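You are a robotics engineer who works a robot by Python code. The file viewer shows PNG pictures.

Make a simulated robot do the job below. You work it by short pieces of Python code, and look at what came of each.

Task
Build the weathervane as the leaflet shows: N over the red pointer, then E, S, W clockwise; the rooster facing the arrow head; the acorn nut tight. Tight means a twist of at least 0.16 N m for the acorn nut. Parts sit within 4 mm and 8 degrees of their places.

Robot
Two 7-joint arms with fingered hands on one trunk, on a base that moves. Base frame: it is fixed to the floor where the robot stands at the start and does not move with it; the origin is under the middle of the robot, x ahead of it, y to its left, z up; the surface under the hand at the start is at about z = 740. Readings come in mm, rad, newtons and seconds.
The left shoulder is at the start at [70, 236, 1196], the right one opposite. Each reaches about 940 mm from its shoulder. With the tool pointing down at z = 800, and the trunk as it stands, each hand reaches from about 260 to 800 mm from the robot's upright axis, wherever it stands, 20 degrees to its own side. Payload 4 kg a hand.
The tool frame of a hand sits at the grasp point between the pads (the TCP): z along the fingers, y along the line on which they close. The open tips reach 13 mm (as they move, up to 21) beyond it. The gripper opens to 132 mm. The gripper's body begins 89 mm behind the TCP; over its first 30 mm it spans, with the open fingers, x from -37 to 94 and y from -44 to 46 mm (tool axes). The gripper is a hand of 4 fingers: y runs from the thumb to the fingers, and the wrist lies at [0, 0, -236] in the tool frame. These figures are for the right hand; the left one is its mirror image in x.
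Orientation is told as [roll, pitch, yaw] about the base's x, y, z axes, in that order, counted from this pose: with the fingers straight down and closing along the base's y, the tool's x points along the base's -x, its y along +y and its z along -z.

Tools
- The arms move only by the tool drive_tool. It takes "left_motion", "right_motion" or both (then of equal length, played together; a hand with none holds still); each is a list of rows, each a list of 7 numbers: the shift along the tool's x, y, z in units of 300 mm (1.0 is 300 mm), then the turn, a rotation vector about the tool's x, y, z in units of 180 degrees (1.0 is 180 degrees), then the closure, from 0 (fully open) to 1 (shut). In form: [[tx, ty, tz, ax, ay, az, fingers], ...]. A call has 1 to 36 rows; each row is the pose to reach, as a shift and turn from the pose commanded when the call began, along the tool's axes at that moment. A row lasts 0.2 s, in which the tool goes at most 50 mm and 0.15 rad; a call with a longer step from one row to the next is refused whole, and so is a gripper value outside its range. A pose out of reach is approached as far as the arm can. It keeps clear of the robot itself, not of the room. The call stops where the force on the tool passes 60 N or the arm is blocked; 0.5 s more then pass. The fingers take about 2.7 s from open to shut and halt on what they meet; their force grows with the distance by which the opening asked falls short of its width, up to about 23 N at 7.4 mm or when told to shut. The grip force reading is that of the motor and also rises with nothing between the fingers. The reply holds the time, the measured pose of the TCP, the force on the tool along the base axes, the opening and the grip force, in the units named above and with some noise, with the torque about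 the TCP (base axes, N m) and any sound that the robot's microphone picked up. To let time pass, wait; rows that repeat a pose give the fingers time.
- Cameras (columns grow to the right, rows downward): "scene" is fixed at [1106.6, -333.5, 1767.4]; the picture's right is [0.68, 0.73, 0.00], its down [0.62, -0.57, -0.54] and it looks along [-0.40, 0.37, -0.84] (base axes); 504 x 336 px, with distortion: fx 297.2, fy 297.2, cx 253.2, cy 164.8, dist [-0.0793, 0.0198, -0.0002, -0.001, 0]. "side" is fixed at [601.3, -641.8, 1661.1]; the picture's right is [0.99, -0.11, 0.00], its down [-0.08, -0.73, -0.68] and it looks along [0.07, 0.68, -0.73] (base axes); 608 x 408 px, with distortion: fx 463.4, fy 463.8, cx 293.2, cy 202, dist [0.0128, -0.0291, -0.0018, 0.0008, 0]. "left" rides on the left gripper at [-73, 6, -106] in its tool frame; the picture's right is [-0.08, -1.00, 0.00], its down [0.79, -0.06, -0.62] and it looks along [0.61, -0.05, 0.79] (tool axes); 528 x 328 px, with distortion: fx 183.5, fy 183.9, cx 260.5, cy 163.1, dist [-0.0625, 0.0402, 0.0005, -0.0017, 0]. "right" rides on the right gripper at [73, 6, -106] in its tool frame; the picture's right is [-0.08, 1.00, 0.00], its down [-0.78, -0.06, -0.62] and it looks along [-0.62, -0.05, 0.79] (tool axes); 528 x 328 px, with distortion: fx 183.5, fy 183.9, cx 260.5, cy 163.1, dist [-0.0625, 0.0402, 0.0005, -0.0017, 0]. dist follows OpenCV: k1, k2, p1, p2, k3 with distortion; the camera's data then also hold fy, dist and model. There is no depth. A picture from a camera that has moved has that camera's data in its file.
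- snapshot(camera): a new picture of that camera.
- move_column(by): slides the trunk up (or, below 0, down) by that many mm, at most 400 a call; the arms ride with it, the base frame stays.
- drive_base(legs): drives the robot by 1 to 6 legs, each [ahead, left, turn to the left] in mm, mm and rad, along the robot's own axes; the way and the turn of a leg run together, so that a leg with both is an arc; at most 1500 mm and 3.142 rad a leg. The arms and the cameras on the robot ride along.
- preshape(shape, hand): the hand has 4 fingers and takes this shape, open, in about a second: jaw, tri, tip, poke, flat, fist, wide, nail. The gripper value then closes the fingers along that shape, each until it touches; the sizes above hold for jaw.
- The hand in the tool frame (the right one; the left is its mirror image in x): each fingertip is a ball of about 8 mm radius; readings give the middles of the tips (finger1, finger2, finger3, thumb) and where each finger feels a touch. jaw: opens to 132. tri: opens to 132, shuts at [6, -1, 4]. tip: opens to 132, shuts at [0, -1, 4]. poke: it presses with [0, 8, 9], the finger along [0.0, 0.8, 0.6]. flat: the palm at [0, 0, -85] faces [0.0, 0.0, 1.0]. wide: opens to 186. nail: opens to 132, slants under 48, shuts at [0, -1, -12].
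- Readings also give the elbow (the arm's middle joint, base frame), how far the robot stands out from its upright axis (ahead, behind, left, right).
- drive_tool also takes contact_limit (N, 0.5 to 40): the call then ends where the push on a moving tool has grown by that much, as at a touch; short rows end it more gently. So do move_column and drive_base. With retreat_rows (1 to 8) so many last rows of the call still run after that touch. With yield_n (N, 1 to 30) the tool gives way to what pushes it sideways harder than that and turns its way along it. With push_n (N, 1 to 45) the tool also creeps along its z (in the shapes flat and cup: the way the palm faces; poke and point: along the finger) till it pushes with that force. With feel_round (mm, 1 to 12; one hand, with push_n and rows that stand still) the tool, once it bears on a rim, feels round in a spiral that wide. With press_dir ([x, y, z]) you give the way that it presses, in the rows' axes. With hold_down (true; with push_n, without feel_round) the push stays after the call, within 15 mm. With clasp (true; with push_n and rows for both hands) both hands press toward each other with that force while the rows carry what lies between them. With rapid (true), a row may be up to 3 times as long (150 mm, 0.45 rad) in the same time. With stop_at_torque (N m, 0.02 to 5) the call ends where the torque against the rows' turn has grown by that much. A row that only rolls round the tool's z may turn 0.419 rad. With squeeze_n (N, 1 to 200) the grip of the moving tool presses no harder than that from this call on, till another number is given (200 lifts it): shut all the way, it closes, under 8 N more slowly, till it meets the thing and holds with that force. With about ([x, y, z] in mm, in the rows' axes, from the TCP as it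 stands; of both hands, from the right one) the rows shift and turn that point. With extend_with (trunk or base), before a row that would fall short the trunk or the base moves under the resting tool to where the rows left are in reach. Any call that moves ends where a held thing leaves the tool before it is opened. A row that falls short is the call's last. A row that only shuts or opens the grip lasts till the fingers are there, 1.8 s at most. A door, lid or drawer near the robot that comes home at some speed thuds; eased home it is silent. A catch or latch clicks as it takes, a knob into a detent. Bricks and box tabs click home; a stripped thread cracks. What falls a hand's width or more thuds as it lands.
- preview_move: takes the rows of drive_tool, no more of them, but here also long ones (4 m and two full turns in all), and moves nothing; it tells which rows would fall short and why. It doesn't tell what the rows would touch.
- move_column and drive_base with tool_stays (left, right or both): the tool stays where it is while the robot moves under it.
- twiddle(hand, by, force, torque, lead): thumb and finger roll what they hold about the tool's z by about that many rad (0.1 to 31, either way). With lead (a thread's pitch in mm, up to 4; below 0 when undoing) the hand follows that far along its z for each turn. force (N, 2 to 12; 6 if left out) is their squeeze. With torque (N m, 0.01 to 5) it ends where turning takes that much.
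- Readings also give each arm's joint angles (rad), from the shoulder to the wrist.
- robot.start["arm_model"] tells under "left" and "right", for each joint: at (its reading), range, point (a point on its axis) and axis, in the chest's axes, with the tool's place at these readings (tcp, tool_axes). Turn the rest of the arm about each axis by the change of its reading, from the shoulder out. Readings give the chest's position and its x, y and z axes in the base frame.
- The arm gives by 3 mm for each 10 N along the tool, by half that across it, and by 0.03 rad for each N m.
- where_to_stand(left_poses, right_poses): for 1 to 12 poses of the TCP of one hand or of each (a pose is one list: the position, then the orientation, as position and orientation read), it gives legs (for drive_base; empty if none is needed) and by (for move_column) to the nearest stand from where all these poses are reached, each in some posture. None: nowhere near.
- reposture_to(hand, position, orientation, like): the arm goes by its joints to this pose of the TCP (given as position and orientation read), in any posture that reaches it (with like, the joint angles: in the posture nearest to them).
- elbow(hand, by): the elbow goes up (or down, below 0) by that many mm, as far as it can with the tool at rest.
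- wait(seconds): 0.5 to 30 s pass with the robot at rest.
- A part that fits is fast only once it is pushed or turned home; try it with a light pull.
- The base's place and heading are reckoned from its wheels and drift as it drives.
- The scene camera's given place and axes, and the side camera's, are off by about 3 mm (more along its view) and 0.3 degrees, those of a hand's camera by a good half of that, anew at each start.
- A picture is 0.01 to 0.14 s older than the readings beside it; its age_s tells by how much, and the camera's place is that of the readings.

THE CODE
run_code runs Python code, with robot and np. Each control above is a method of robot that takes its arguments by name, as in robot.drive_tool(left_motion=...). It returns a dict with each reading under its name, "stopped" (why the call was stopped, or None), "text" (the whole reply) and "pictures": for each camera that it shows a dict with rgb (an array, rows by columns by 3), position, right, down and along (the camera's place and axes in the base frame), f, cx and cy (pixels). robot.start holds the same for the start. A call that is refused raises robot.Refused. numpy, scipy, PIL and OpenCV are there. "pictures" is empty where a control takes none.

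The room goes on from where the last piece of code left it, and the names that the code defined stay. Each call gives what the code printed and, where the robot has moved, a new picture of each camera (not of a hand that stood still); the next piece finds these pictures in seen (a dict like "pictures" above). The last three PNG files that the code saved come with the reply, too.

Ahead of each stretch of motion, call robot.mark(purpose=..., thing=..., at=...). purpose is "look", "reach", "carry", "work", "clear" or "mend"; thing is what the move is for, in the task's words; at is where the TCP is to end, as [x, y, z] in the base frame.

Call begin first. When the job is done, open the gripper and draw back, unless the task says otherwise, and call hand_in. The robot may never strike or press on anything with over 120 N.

Request:
begin()

```text
The code runs in /workdir/runs/start0.
clock: 0.0
left_position: [374.8, 414.2, 1034.5]
left_orientation: [0.0, 0.004, -0.001]
left_contact_force: [0.9, 0.4, -0.4]
left_torque: [-0.02, 0.02, -0.01]
left_width: 132.0
left_grip_force: 0.1
left_shape: jaw
left_fingertips: [[-22.6, 73.6, 5.0], [-0.8, 73.8, 4.7], [22.9, 73.8, 5.5], [-0.7, -76.0, 4.5]]
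left_joint angles: [-0.012, 2.176, 0.133, 2.206, -1.262, 0.539, -2.374]
left_elbow: [103.9, 519.9, 1396.0]
right_position: [411.2, 1.5, 979.4]
right_orientation: [-0.002, 0.003, -0.001]
right_contact_force: [-0.8, -0.1, 0.6]
right_torque: [-0.02, -0.01, 0.0]
right_width: 132.3
right_grip_force: 0.0
right_shape: jaw
right_fingertips: [[23.2, 74.0, 4.9], [-0.2, 73.1, 4.2], [-22.9, 74.4, 5.2], [-0.2, -75.1, 3.9]]
right_joint angles: [1.92, 0.236, -1.623, 1.979, -1.461, 0.321, 1.754]
right_elbow: [396.1, -287.0, 1311.0]
trunk travel left (down, up): [-675.0, 265.0]
robot x, y, heading: [-1.4, -0.1, 0.003]
stands out: [477.0, 288.0, 606.0, 344.0]
chest position: [4.0, 1.7, 1194.7]
chest axes: [[1.0, 0.0, -0.0028], [0.0, 1.0, -0.0015], [0.0028, 0.0015, 1.0]]
at 0 s; pictures: scene, right, left, side
```

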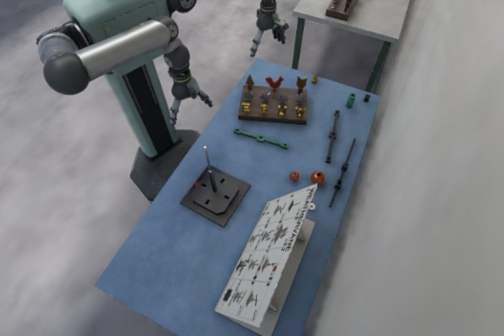

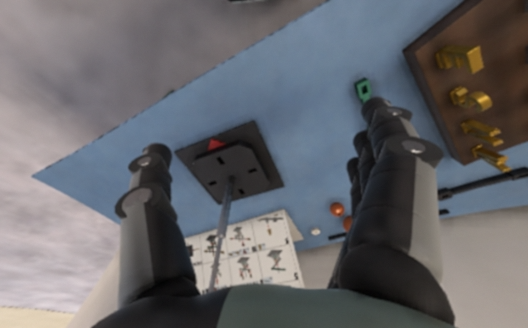

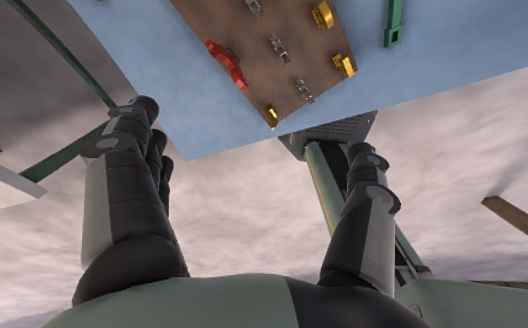

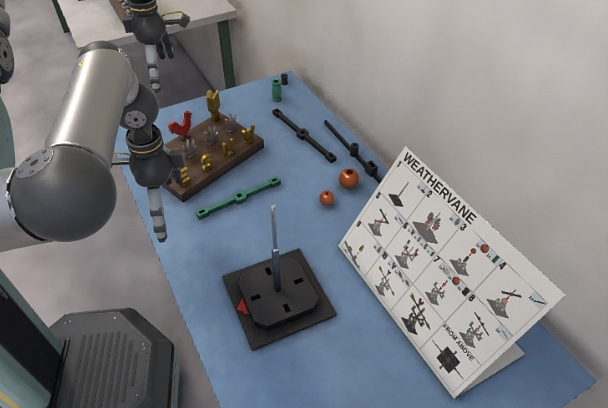

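```python
import numpy as np, cv2, os
from PIL import Image
print(robot.start.keys())
pics=robot.start['pictures']
for k,v in pics.items():
    print(k,{a:(b if a!='rgb' else b.shape) for a,b in v.items()})
def crop(rgb,box,s,name):
    x0,y0,x1,y1=box
    im=cv2.resize(rgb[y0:y1,x0:x1],None,fx=s,fy=s,interpolation=cv2.INTER_CUBIC)
    Image.fromarray(im).save(name)
crop(pics['side']['rgb'],(330,135,580,408),4,'a.png')
crop(pics['side']['rgb'],(140,60,400,240),4,'b.png')
crop(pics['scene']['rgb'],(170,50,400,336),4,'c.png')
print(robot.start['arm_model'])
```

```text
dict_keys(['stopped', 'text', 'clock', 'left_position', 'left_orientation', 'left_contact_force', 'left_torque', 'left_width', 'left_grip_force', 'left_shape', 'left_fingertips', 'left_joint angles', 'left_elbow', 'right_position', 'right_orientation', 'right_contact_force', 'right_torque', 'right_width', 'right_grip_force', 'right_shape', 'right_fingertips', 'right_joint angles', 'right_elbow', 'trunk travel left (down, up)', 'robot x, y, heading', 'stands out', 'chest position', 'chest axes', 'pictures', 'arm_model'])
scene {'position': array([1106.6, -333.5, 1767.4]), 'right': array([0.679 , 0.7341, 0.    ]), 'down': array([ 0.6187, -0.5723, -0.5383]), 'along': array([-0.3952,  0.3655, -0.8428]), 'f': 297.2, 'cx': 253.2, 'cy': 164.8, 'fy': 297.2, 'dist': array([-0.0793,  0.0198, -0.0002, -0.001 ,  0.    ]), 'model': 'radial', 'age_s': 0.041, 'rgb': (336, 504, 3)}
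right {'position': array([ 337.9,    5.4, 1087.1]), 'right': array([ 0.076 ,  0.9971, -0.0013]), 'down': array([ 0.7856, -0.0591,  0.6159]), 'along': array([ 0.6141, -0.0479, -0.7878]), 'f': 183.5, 'cx': 260.5, 'cy': 163.1, 'fy': 183.9, 'dist': array([-0.0625,  0.0402,  0.0005, -0.0017,  0.    ]), 'model': 'radial', 'age_s': 0.028, 'rgb': (328, 528, 3)}
left {'position': array([ 448.5,  420.7, 1141.2]), 'right': array([ 7.600e-02, -9.971e-01, -6.000e-04]), 'down': array([-0.7853, -0.0603,  0.6162]), 'along': array([-0.6144, -0.0463, -0.7876]), 'f': 183.5, 'cx': 260.5, 'cy': 163.1, 'fy': 183.9, 'dist': array([-0.0625,  0.0402,  0.0005, -0.0017,  0.    ]), 'model': 'radial', 'age_s': 0.037, 'rgb': (328, 528, 3)}
side {'position': array([ 601.3, -641.8, 1661.1]), 'right': array([ 0.9939, -0.1103,  0.    ]), 'down': array([-0.0809, -0.7289, -0.6798]), 'along': array([ 0.075 ,  0.6756, -0.7334]), 'f': 463.4, 'cx': 293.2, 'cy': 202.0, 'fy': 463.8, 'dist': array([ 0.0128, -0.0291, -0.0018,  0.0008,  0.    ]), 'model': 'radial', 'age_s': 0.038, 'rgb': (408, 608, 3)}
{'left': {'at': [-0.01152, 2.1759, 0.13247, 2.20679, -1.26187, 0.53966, -2.37382], 'range': [[-1.15192, 2.96706], [-0.40143, 2.56563], [-2.56563, 2.56563], [0.03491, 2.51327], [-1.46608, 1.46608], [-2.00713, 2.00713], [-3.00197, 3.00197]], 'point': [[66.6, 160.5, 0.7], [66.6, 233.7, 0.8], [67.2, 319.3, 60.2], [99.5, 516.7, 202.0], [340.9, 382.4, 145.9], [369.2, 411.5, 78.7], [369.5, 411.7, 23.7]], 'axis': [[0.0, -1.0, -0.0015], [1.0, 0.0, -0.0087], [-0.0049, -0.8216, -0.5701], [0.1249, 0.5651, -0.8155], [-0.5933, -0.6162, -0.5179], [-0.7196, 0.6944, -0.0019], [-0.0047, -0.0021, 1.0]], 'slides': [False, False, False, False, False, False, False], 'tcp': [370.3, 412.0, -157.6], 'tool_axes': [[-1.0, -0.0001, -0.0047], [-0.0001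, 1.0, 0.0021], [0.0047, 0.0021, -1.0]]}, 'right': {'at': [1.91951, 0.23492, -1.62333, 1.98008, -1.46032, 0.32097, 1.75406], 'range': [[-1.15192, 2.96706], [-0.40143, 2.56563], [-2.56563, 2.56563], [0.03491, 2.51327], [-1.46608, 1.46608], [-2.00713, 2.00713], [-3.00197, 3.00197]], 'point': [[66.6, -164.1, 0.2], [66.6, -237.3, 0.1], [161.8, -261.6, 35.0], [391.2, -287.9, 117.3], [379.4, -6.8, 98.3], [404.1, -2.2, 24.0], [404.3, -2.1, -31.0]], 'axis': [[0.0, -1.0, -0.0015], [0.3443, 0.0014, -0.9389], [0.9131, -0.2333, 0.3345], [-0.3324, 0.0496, 0.9418], [0.9317, 0.1724, 0.3197], [-0.1823, 0.9833, 0.0009], [0.0043, 0.0017, -1.0]], 'slides': [False, False, False, False, False, False, False], 'tcp': [405.1, -1.8, -212.4], 'tool_axes': [[-1.0, 0.0, -0.0043], [0.0, 1.0, 0.0017], [0.0043, 0.0017, -1.0]]}}
at 0 s; pictures: a.png, b.png, c.png
```

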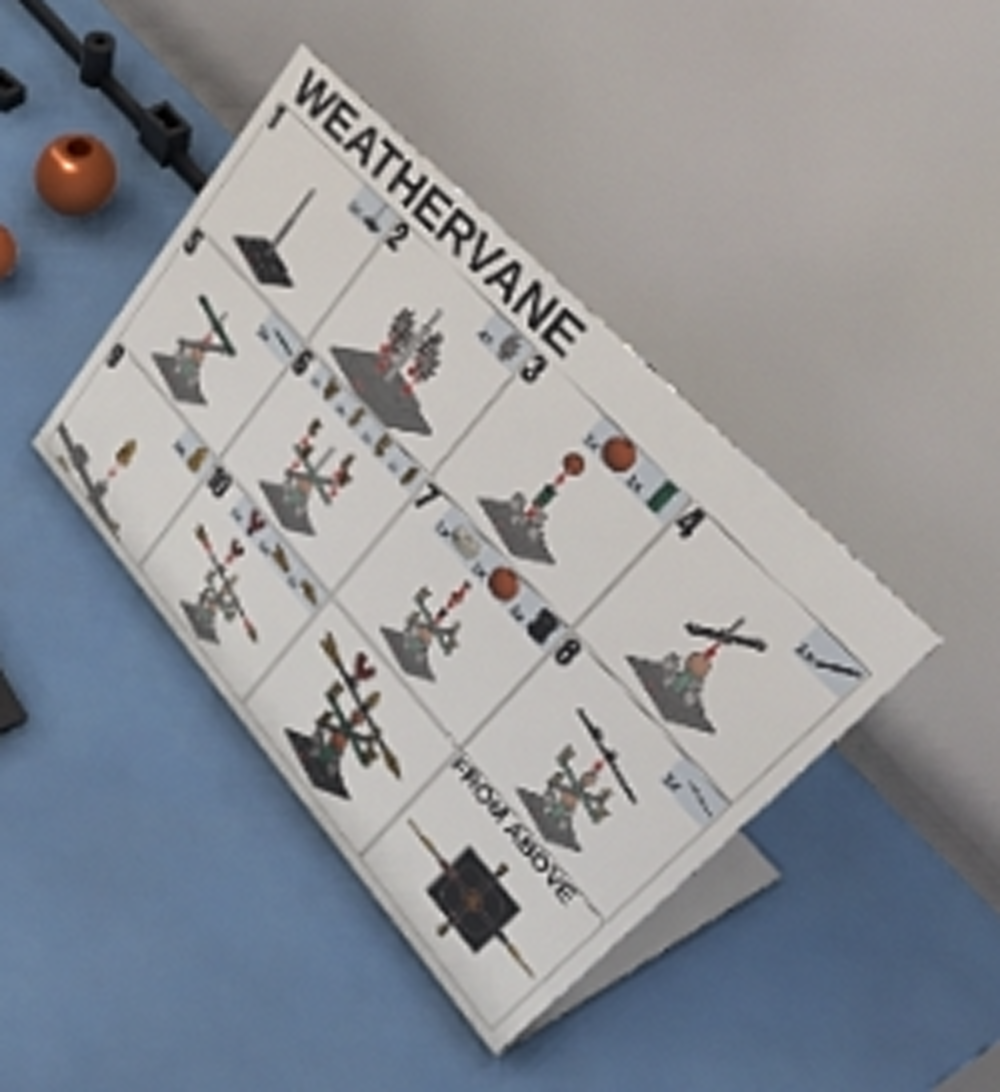

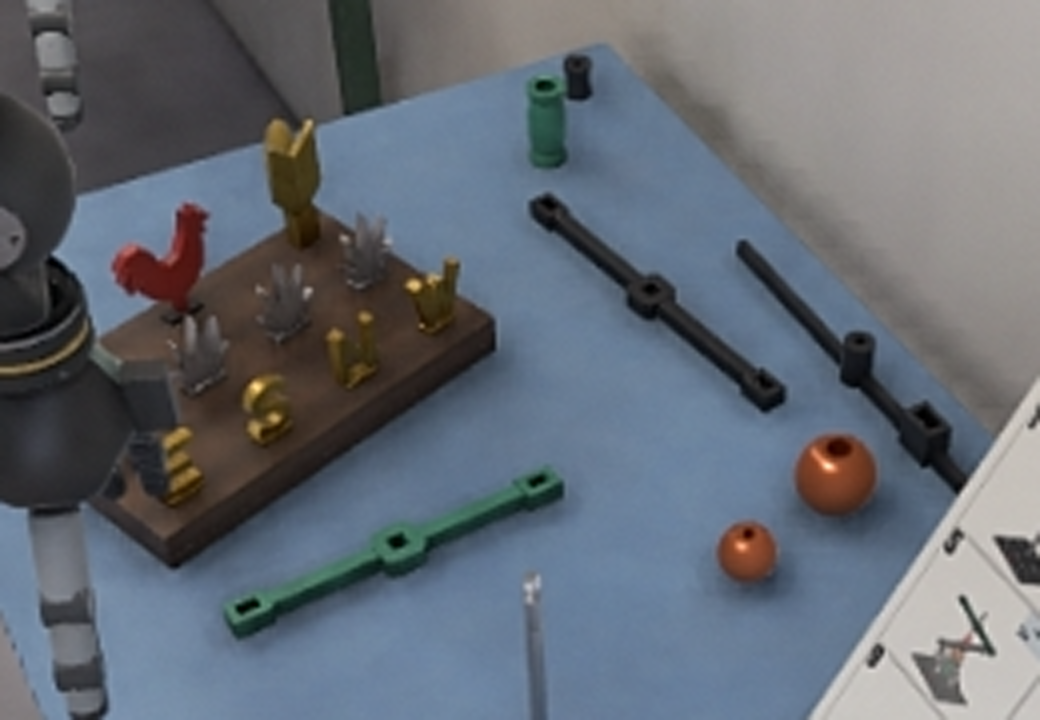

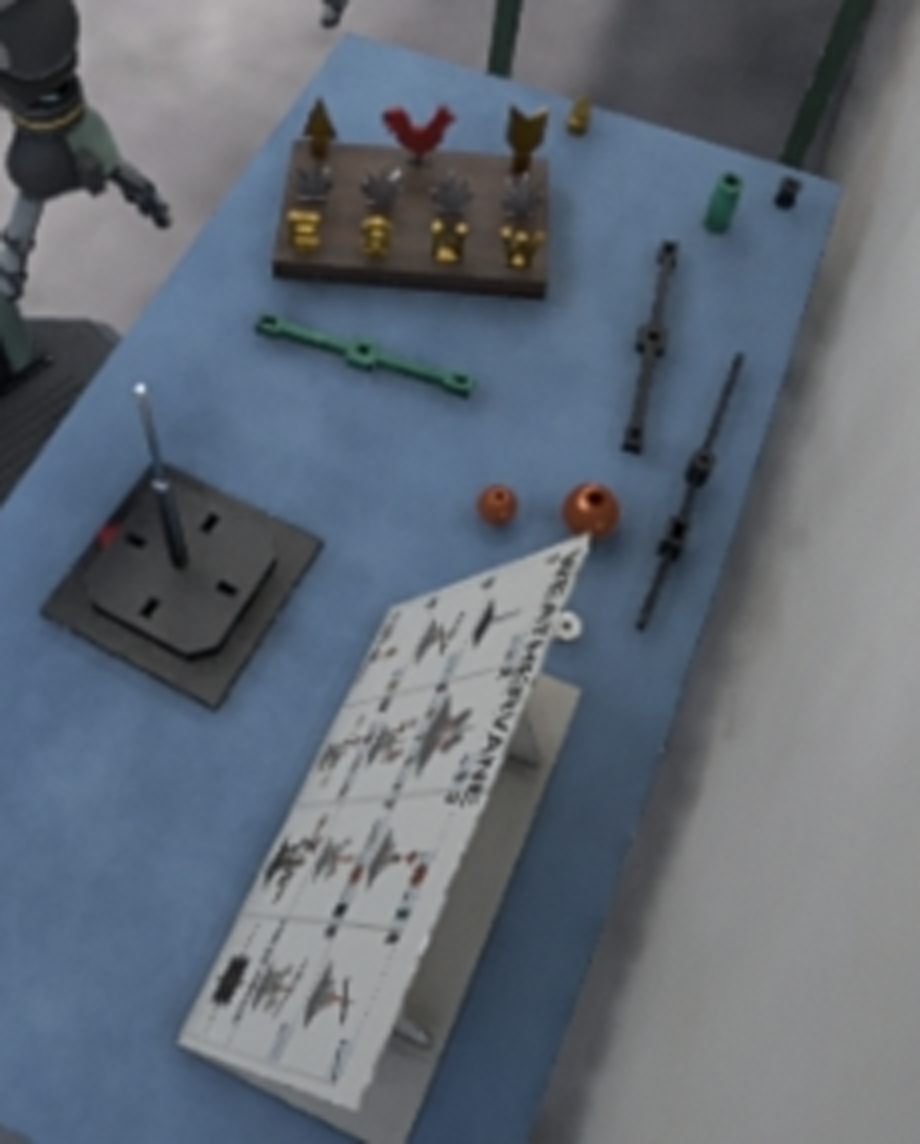

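```python
from scipy.spatial.transform import Rotation as Rot
def snap(cam,n=1):
    acc=None
    for i in range(n):
        r=robot.snapshot(camera=cam)
        p=r['pictures'][cam]
        a=p['rgb'].astype(np.float32)
        acc=a if acc is None else acc+a
    q=dict(p); q['rgb']=np.clip(acc/n+0.5,0,255).astype(np.uint8); q['f32']=acc/n
    return q
def Kof(p): return np.array([[p['f'],0,p['cx']],[0,p.get('fy',p['f']),p['cy']],[0,0,1.]])
def Rof(p): return np.array([p['right'],p['down'],p['along']],float)
def ray(p,uv):
    n=cv2.undistortPointsIter(np.array([[uv]],np.float64),Kof(p),np.array(p['dist'],float),None,None,(3,50,1e-9))[0,0]
    d=Rof(p).T@np.array([n[0],n[1],1.]); return np.array(p['position'],float),d/np.linalg.norm(d)
def onz(p,uv,z):
    o,d=ray(p,uv); return o+d*(z-o[2])/d[2]
def proj(p,X):
    X=np.atleast_2d(np.array(X,float)); c=(X-np.array(p['position']))@Rof(p).T
    x=c[:,0]/c[:,2]; y=c[:,1]/c[:,2]; k1,k2,p1,p2,k3=p['dist']; r2=x*x+y*y
    g=1+k1*r2+k2*r2*r2+k3*r2**3
    xd=x*g+2*p1*x*y+p2*(r2+2*x*x); yd=y*g+p1*(r2+2*y*y)+2*p2*x*y
    return np.stack([p['f']*xd+p['cx'],p.get('fy',p['f'])*yd+p['cy']],1)
def tri(obs):
    A=np.zeros((3,3));b=np.zeros(3)
    for p,uv in obs:
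        o,d=ray(p,uv); M=np.eye(3)-np.outer(d,d); A+=M; b+=M@o
    X=np.linalg.solve(A,b)
    return X,[np.round(proj(p,X)[0]-np.array(uv),2) for p,uv in obs]
def zoom(p,box,s,name,grid=10,gamma=1.0,marks=None):
    rgb=p['rgb'] if isinstance(p,dict) else p
    x0,y0,x1,y1=box
    a=rgb[y0:y1,x0:x1].astype(np.float32)
    if gamma!=1: a=255*(a/255)**gamma
    im=np.clip(cv2.resize(a,None,fx=s,fy=s,interpolation=cv2.INTER_CUBIC),0,255).astype(np.uint8).copy()
    if grid:
        for x in range((x0//grid+1)*grid,x1,grid):
            X=int((x-x0+.5)*s); cv2.line(im,(X,0),(X,8),(255,255,0),1); cv2.putText(im,str(x),(X-12,20),0,0.4,(255,255,0),1)
        for y in range((y0//grid+1)*grid,y1,grid):
            Y=int((y-y0+.5)*s); cv2.line(im,(0,Y),(8,Y),(255,255,0),1); cv2.putText(im,str(y),(10,Y+4),0,0.4,(255,255,0),1)
            for x in range((x0//grid+1)*grid,x1,grid):
                X=int((x-x0+.5)*s); cv2.circle(im,(X,Y),1,(255,255,0),-1)
    if marks is not None:
        for u,v in marks:
            cv2.circle(im,(int((u-x0+.5)*s),int((v-y0+.5)*s)),2,(255,0,255),-1)
    if name: Image.fromarray(im).save(name)
    return im
S0=snap('side',12); C0=snap('scene',12); R0=snap('right',8); L0=snap('left',8)
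src=np.float32([[405.3,145.5],[565.3,294.3],[454,398.3],[337.7,244.8]])
W,H=1600,1130
dst=np.float32([[0,0],[W,0],[W,H],[0,H]])
M=cv2.getPerspectiveTransform(src,dst)
im=cv2.warpPerspective(S0['f32'],M,(W,H),flags=cv2.INTER_LANCZOS4)
Image.fromarray(np.clip(im*1.2,0,255).astype(np.uint8)).save('a.png')
zoom(S0,(150,65,300,225),7,'b.png',gamma=0.8)
zoom(R0,(170,60,528,300),4,'c.png',grid=20,gamma=0.8)
print(robot.snapshot(camera='side')['clock'])
```

```text
Traceback (most recent call last):
  File "code2", line 58, in <module>
    print(robot.snapshot(camera='side')['clock'])
          ~~~~~~~~~~~~~~~~~~~~~~~~~~~~~^^^^^^^^^
KeyError: 'clock'
at 0 s; pictures: a.png, b.png, c.png
```

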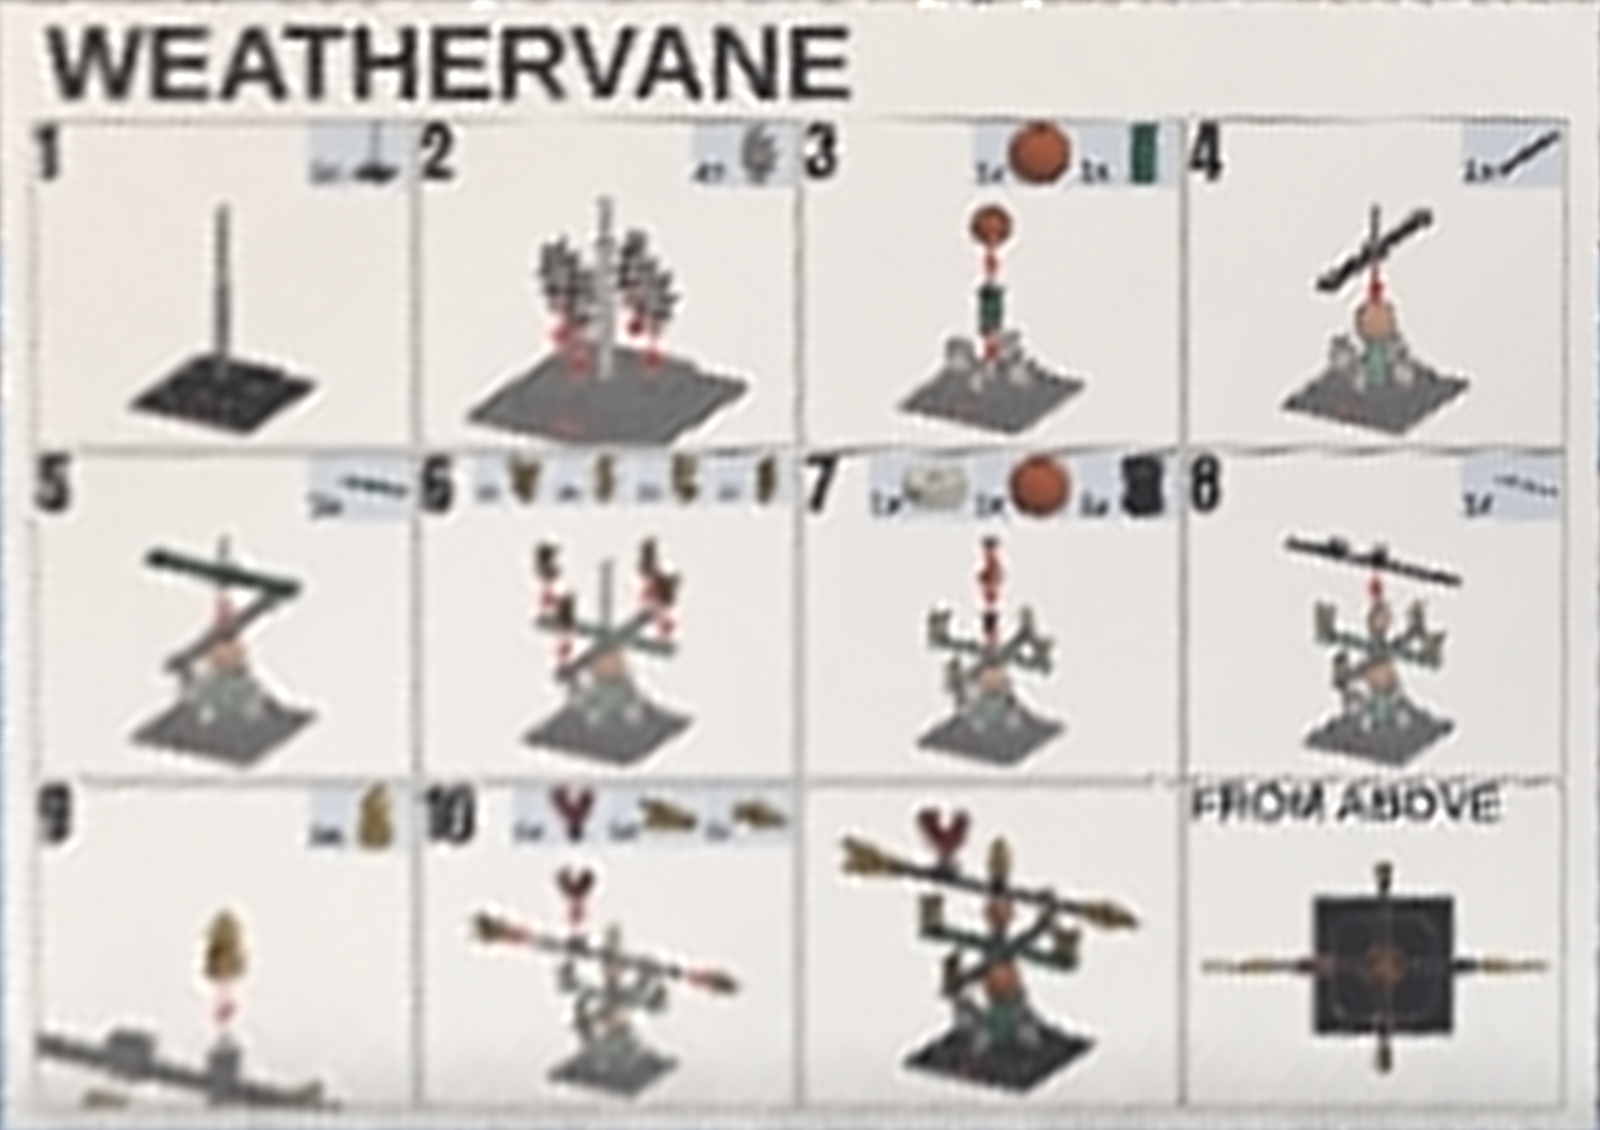

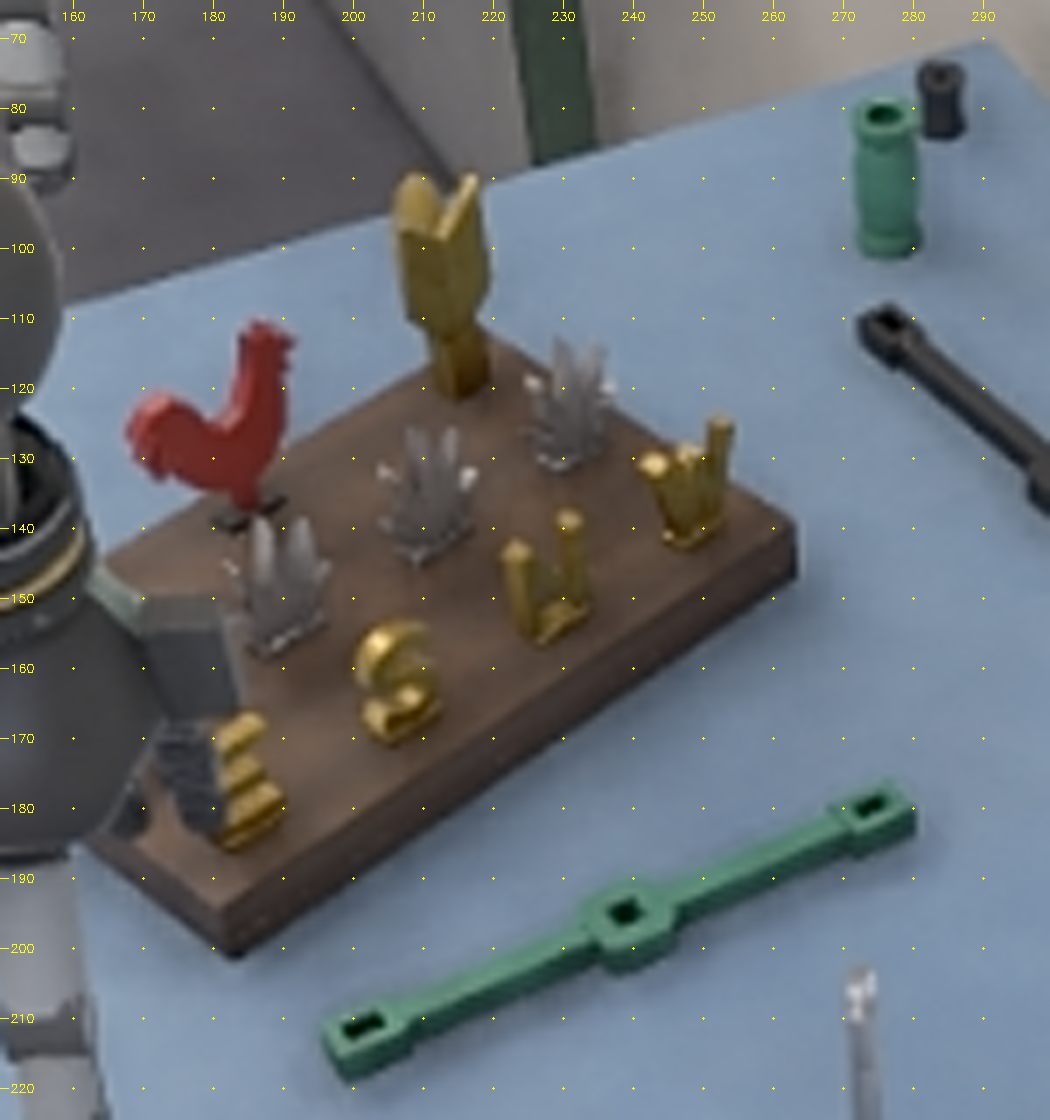

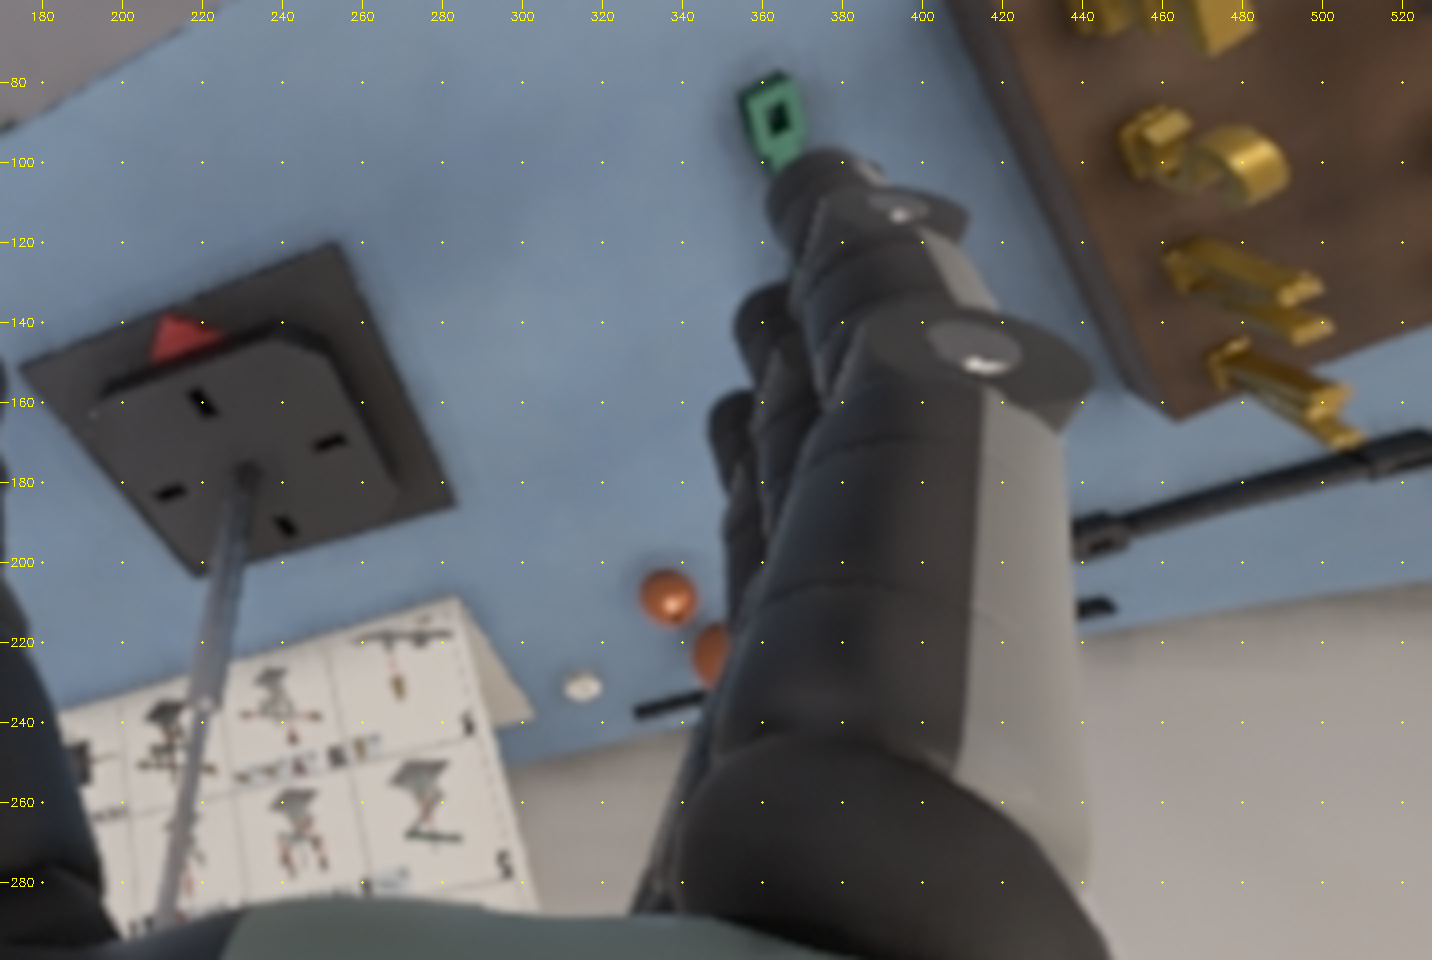

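```python
zoom(S0,(215,195,345,355),7,'a.png',gamma=0.7)
zoom(C0,(175,138,257,230),12,'b.png',gamma=0.7)
zoom(R0,(165,110,295,300),6,'c.png',gamma=0.7)
```

```text
at 0 s; pictures: a.png, b.png, c.png
```

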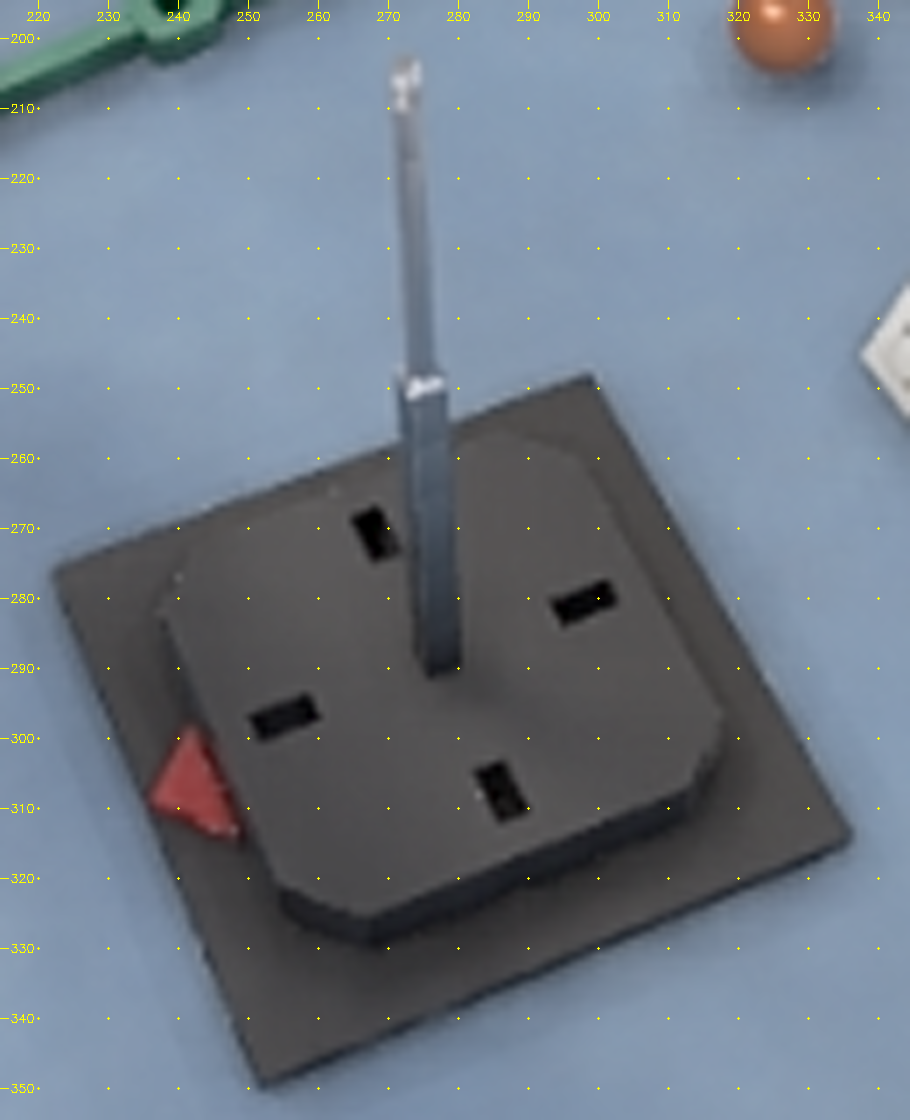

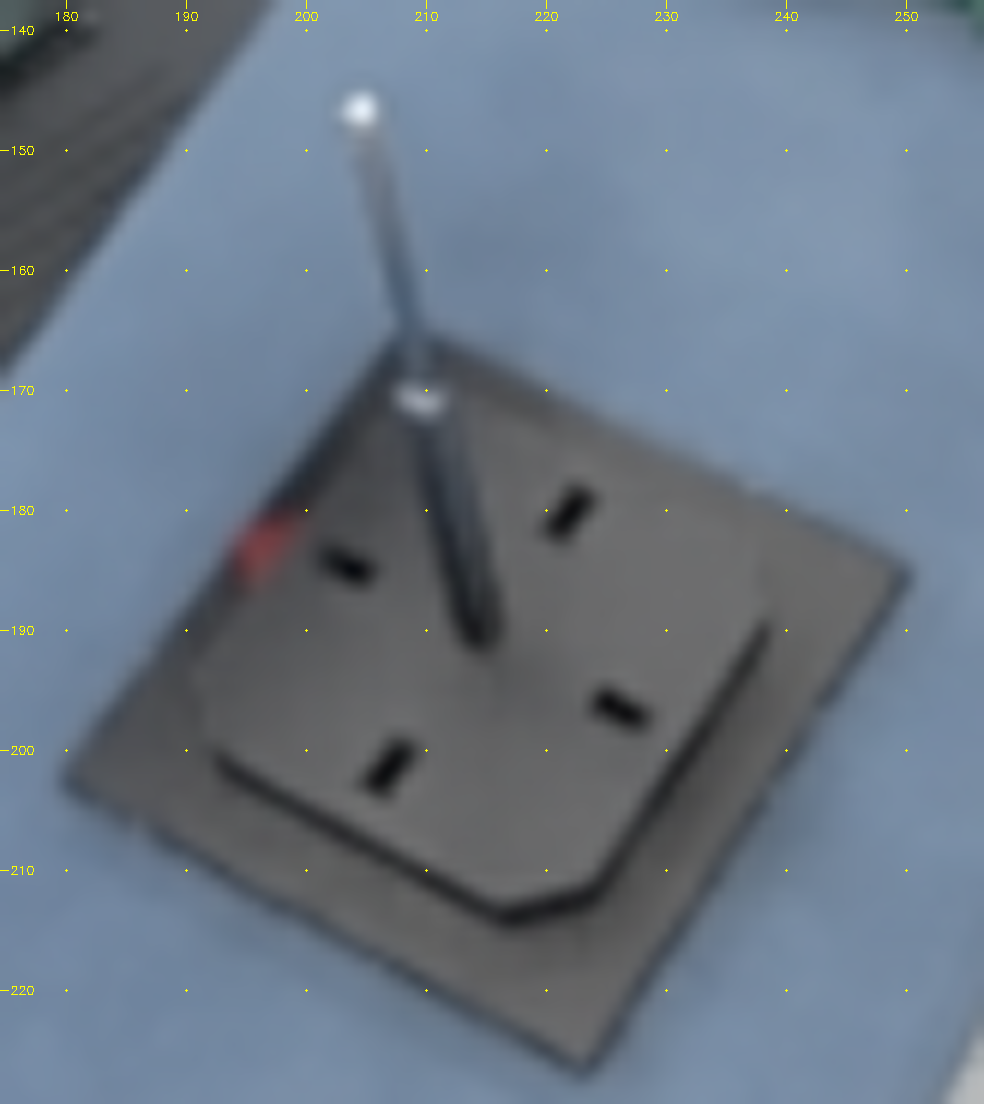

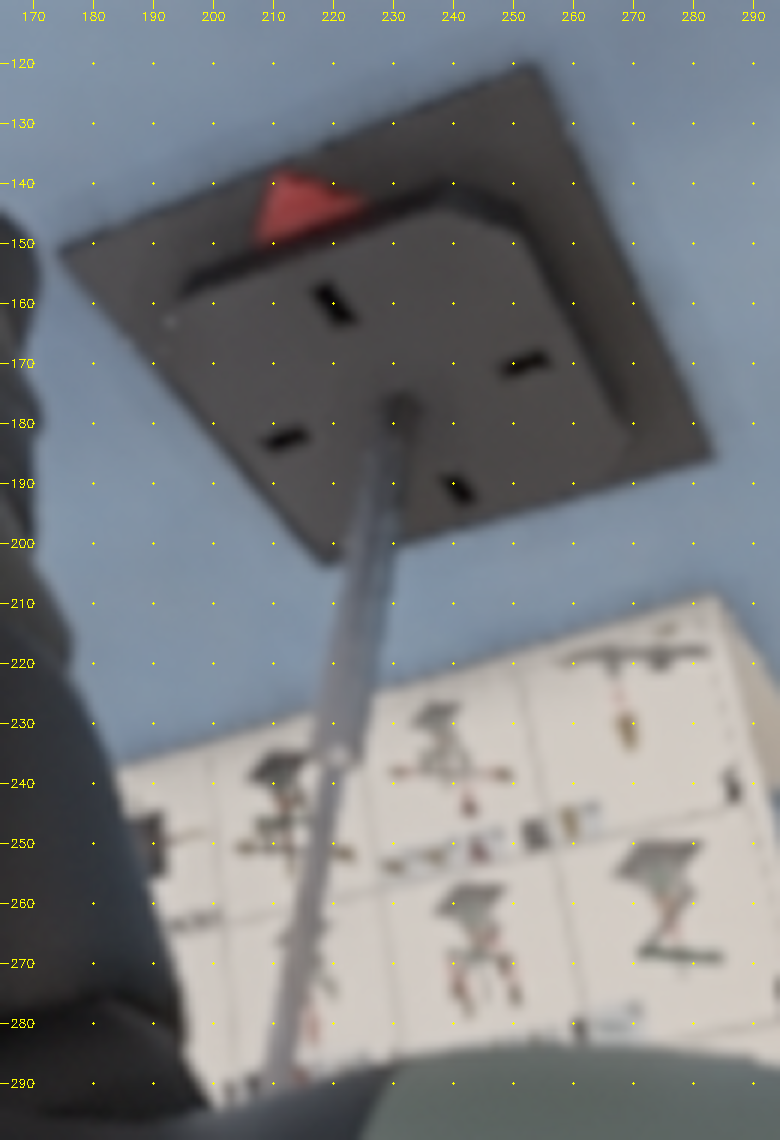

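```python
zoom(C0,(228,65,328,155),12,'a.png',gamma=0.7)
zoom(C0,(283,85,383,220),9,'b.png',gamma=0.7)
zoom(L0,(170,0,420,140),6,'c.png',gamma=0.8)
```

```text
at 0 s; pictures: a.png, b.png, c.png
```

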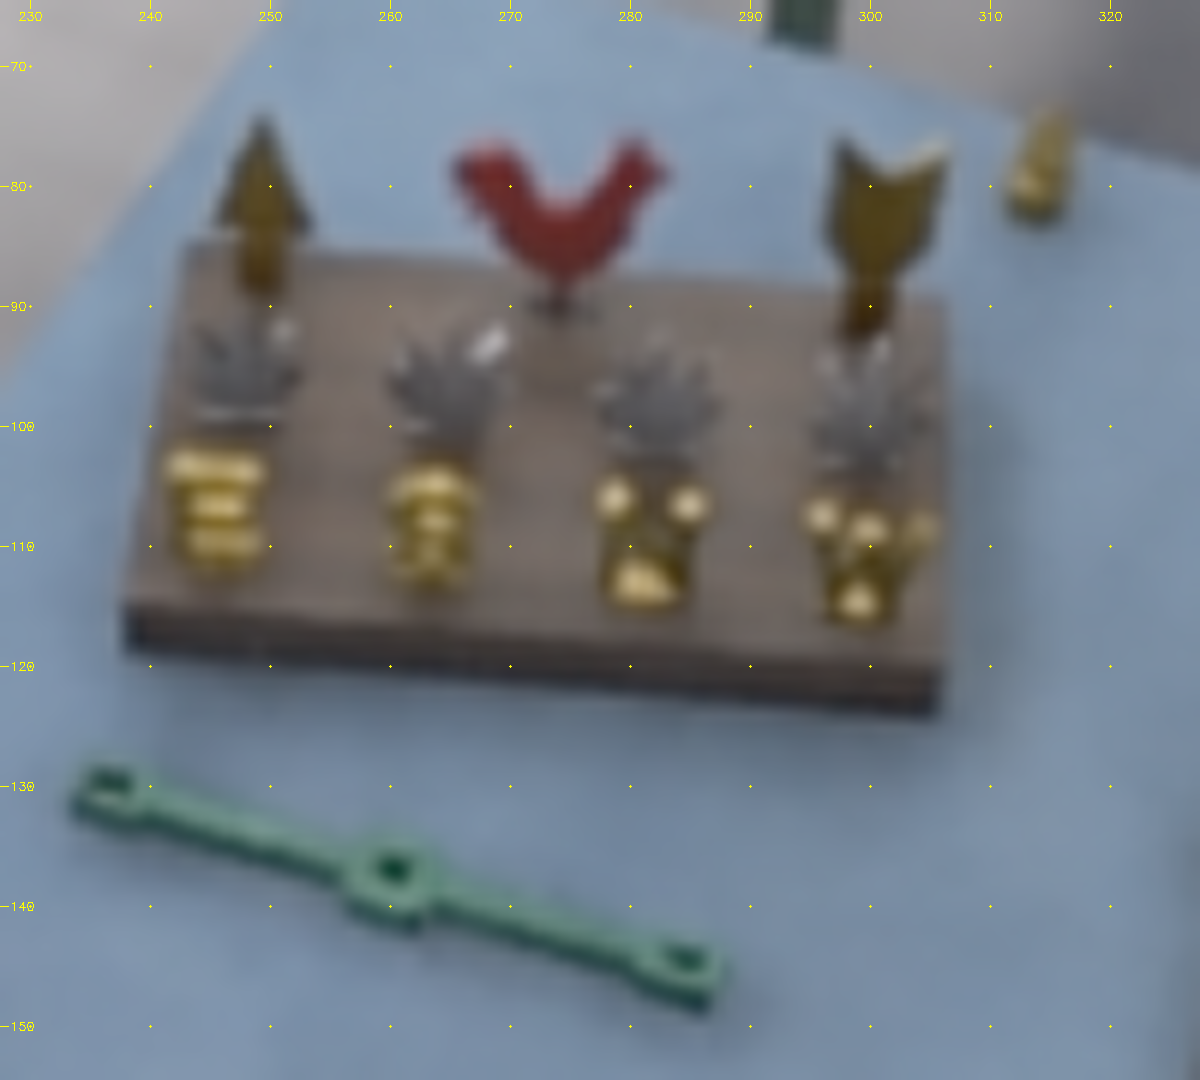

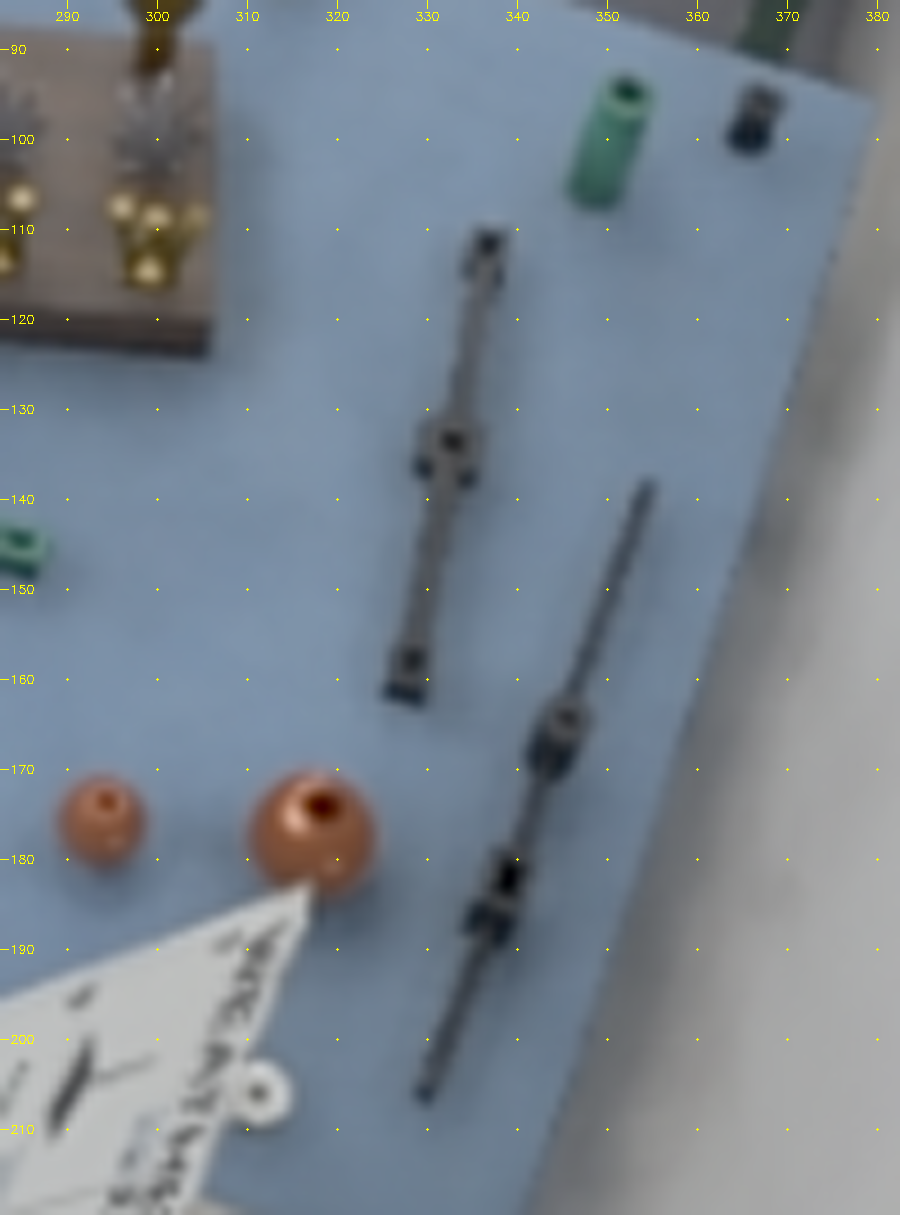

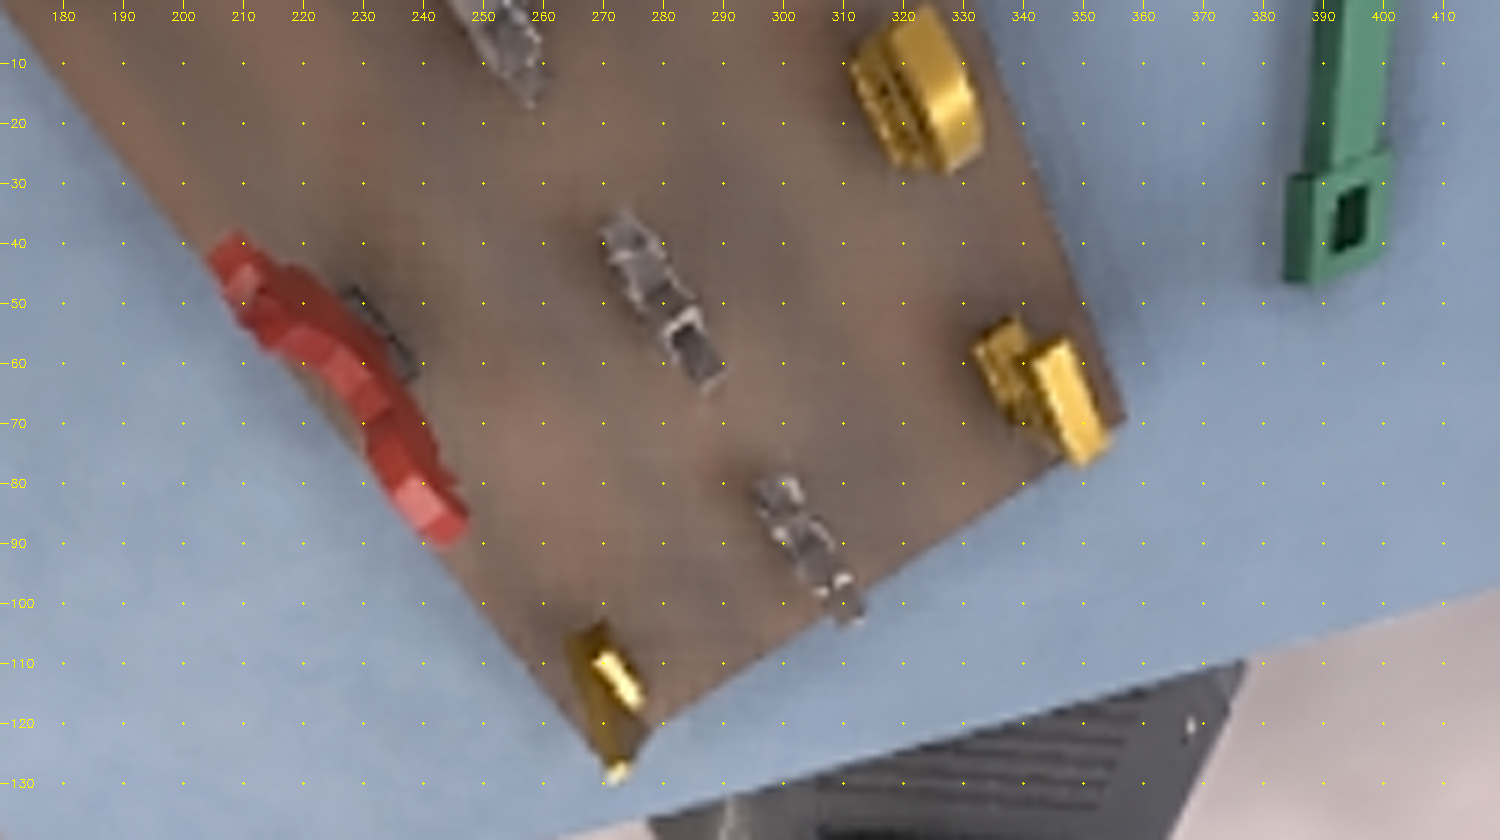

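```python
zoom(S0,(262,65,392,215),8,'a.png',gamma=0.7)
zoom(R0,(340,0,528,220),5,'b.png',gamma=0.7)
zoom(S0,(160,80,270,205),10,'c.png',gamma=0.7)
```

```text
at 0 s; pictures: a.png, b.png, c.png
```

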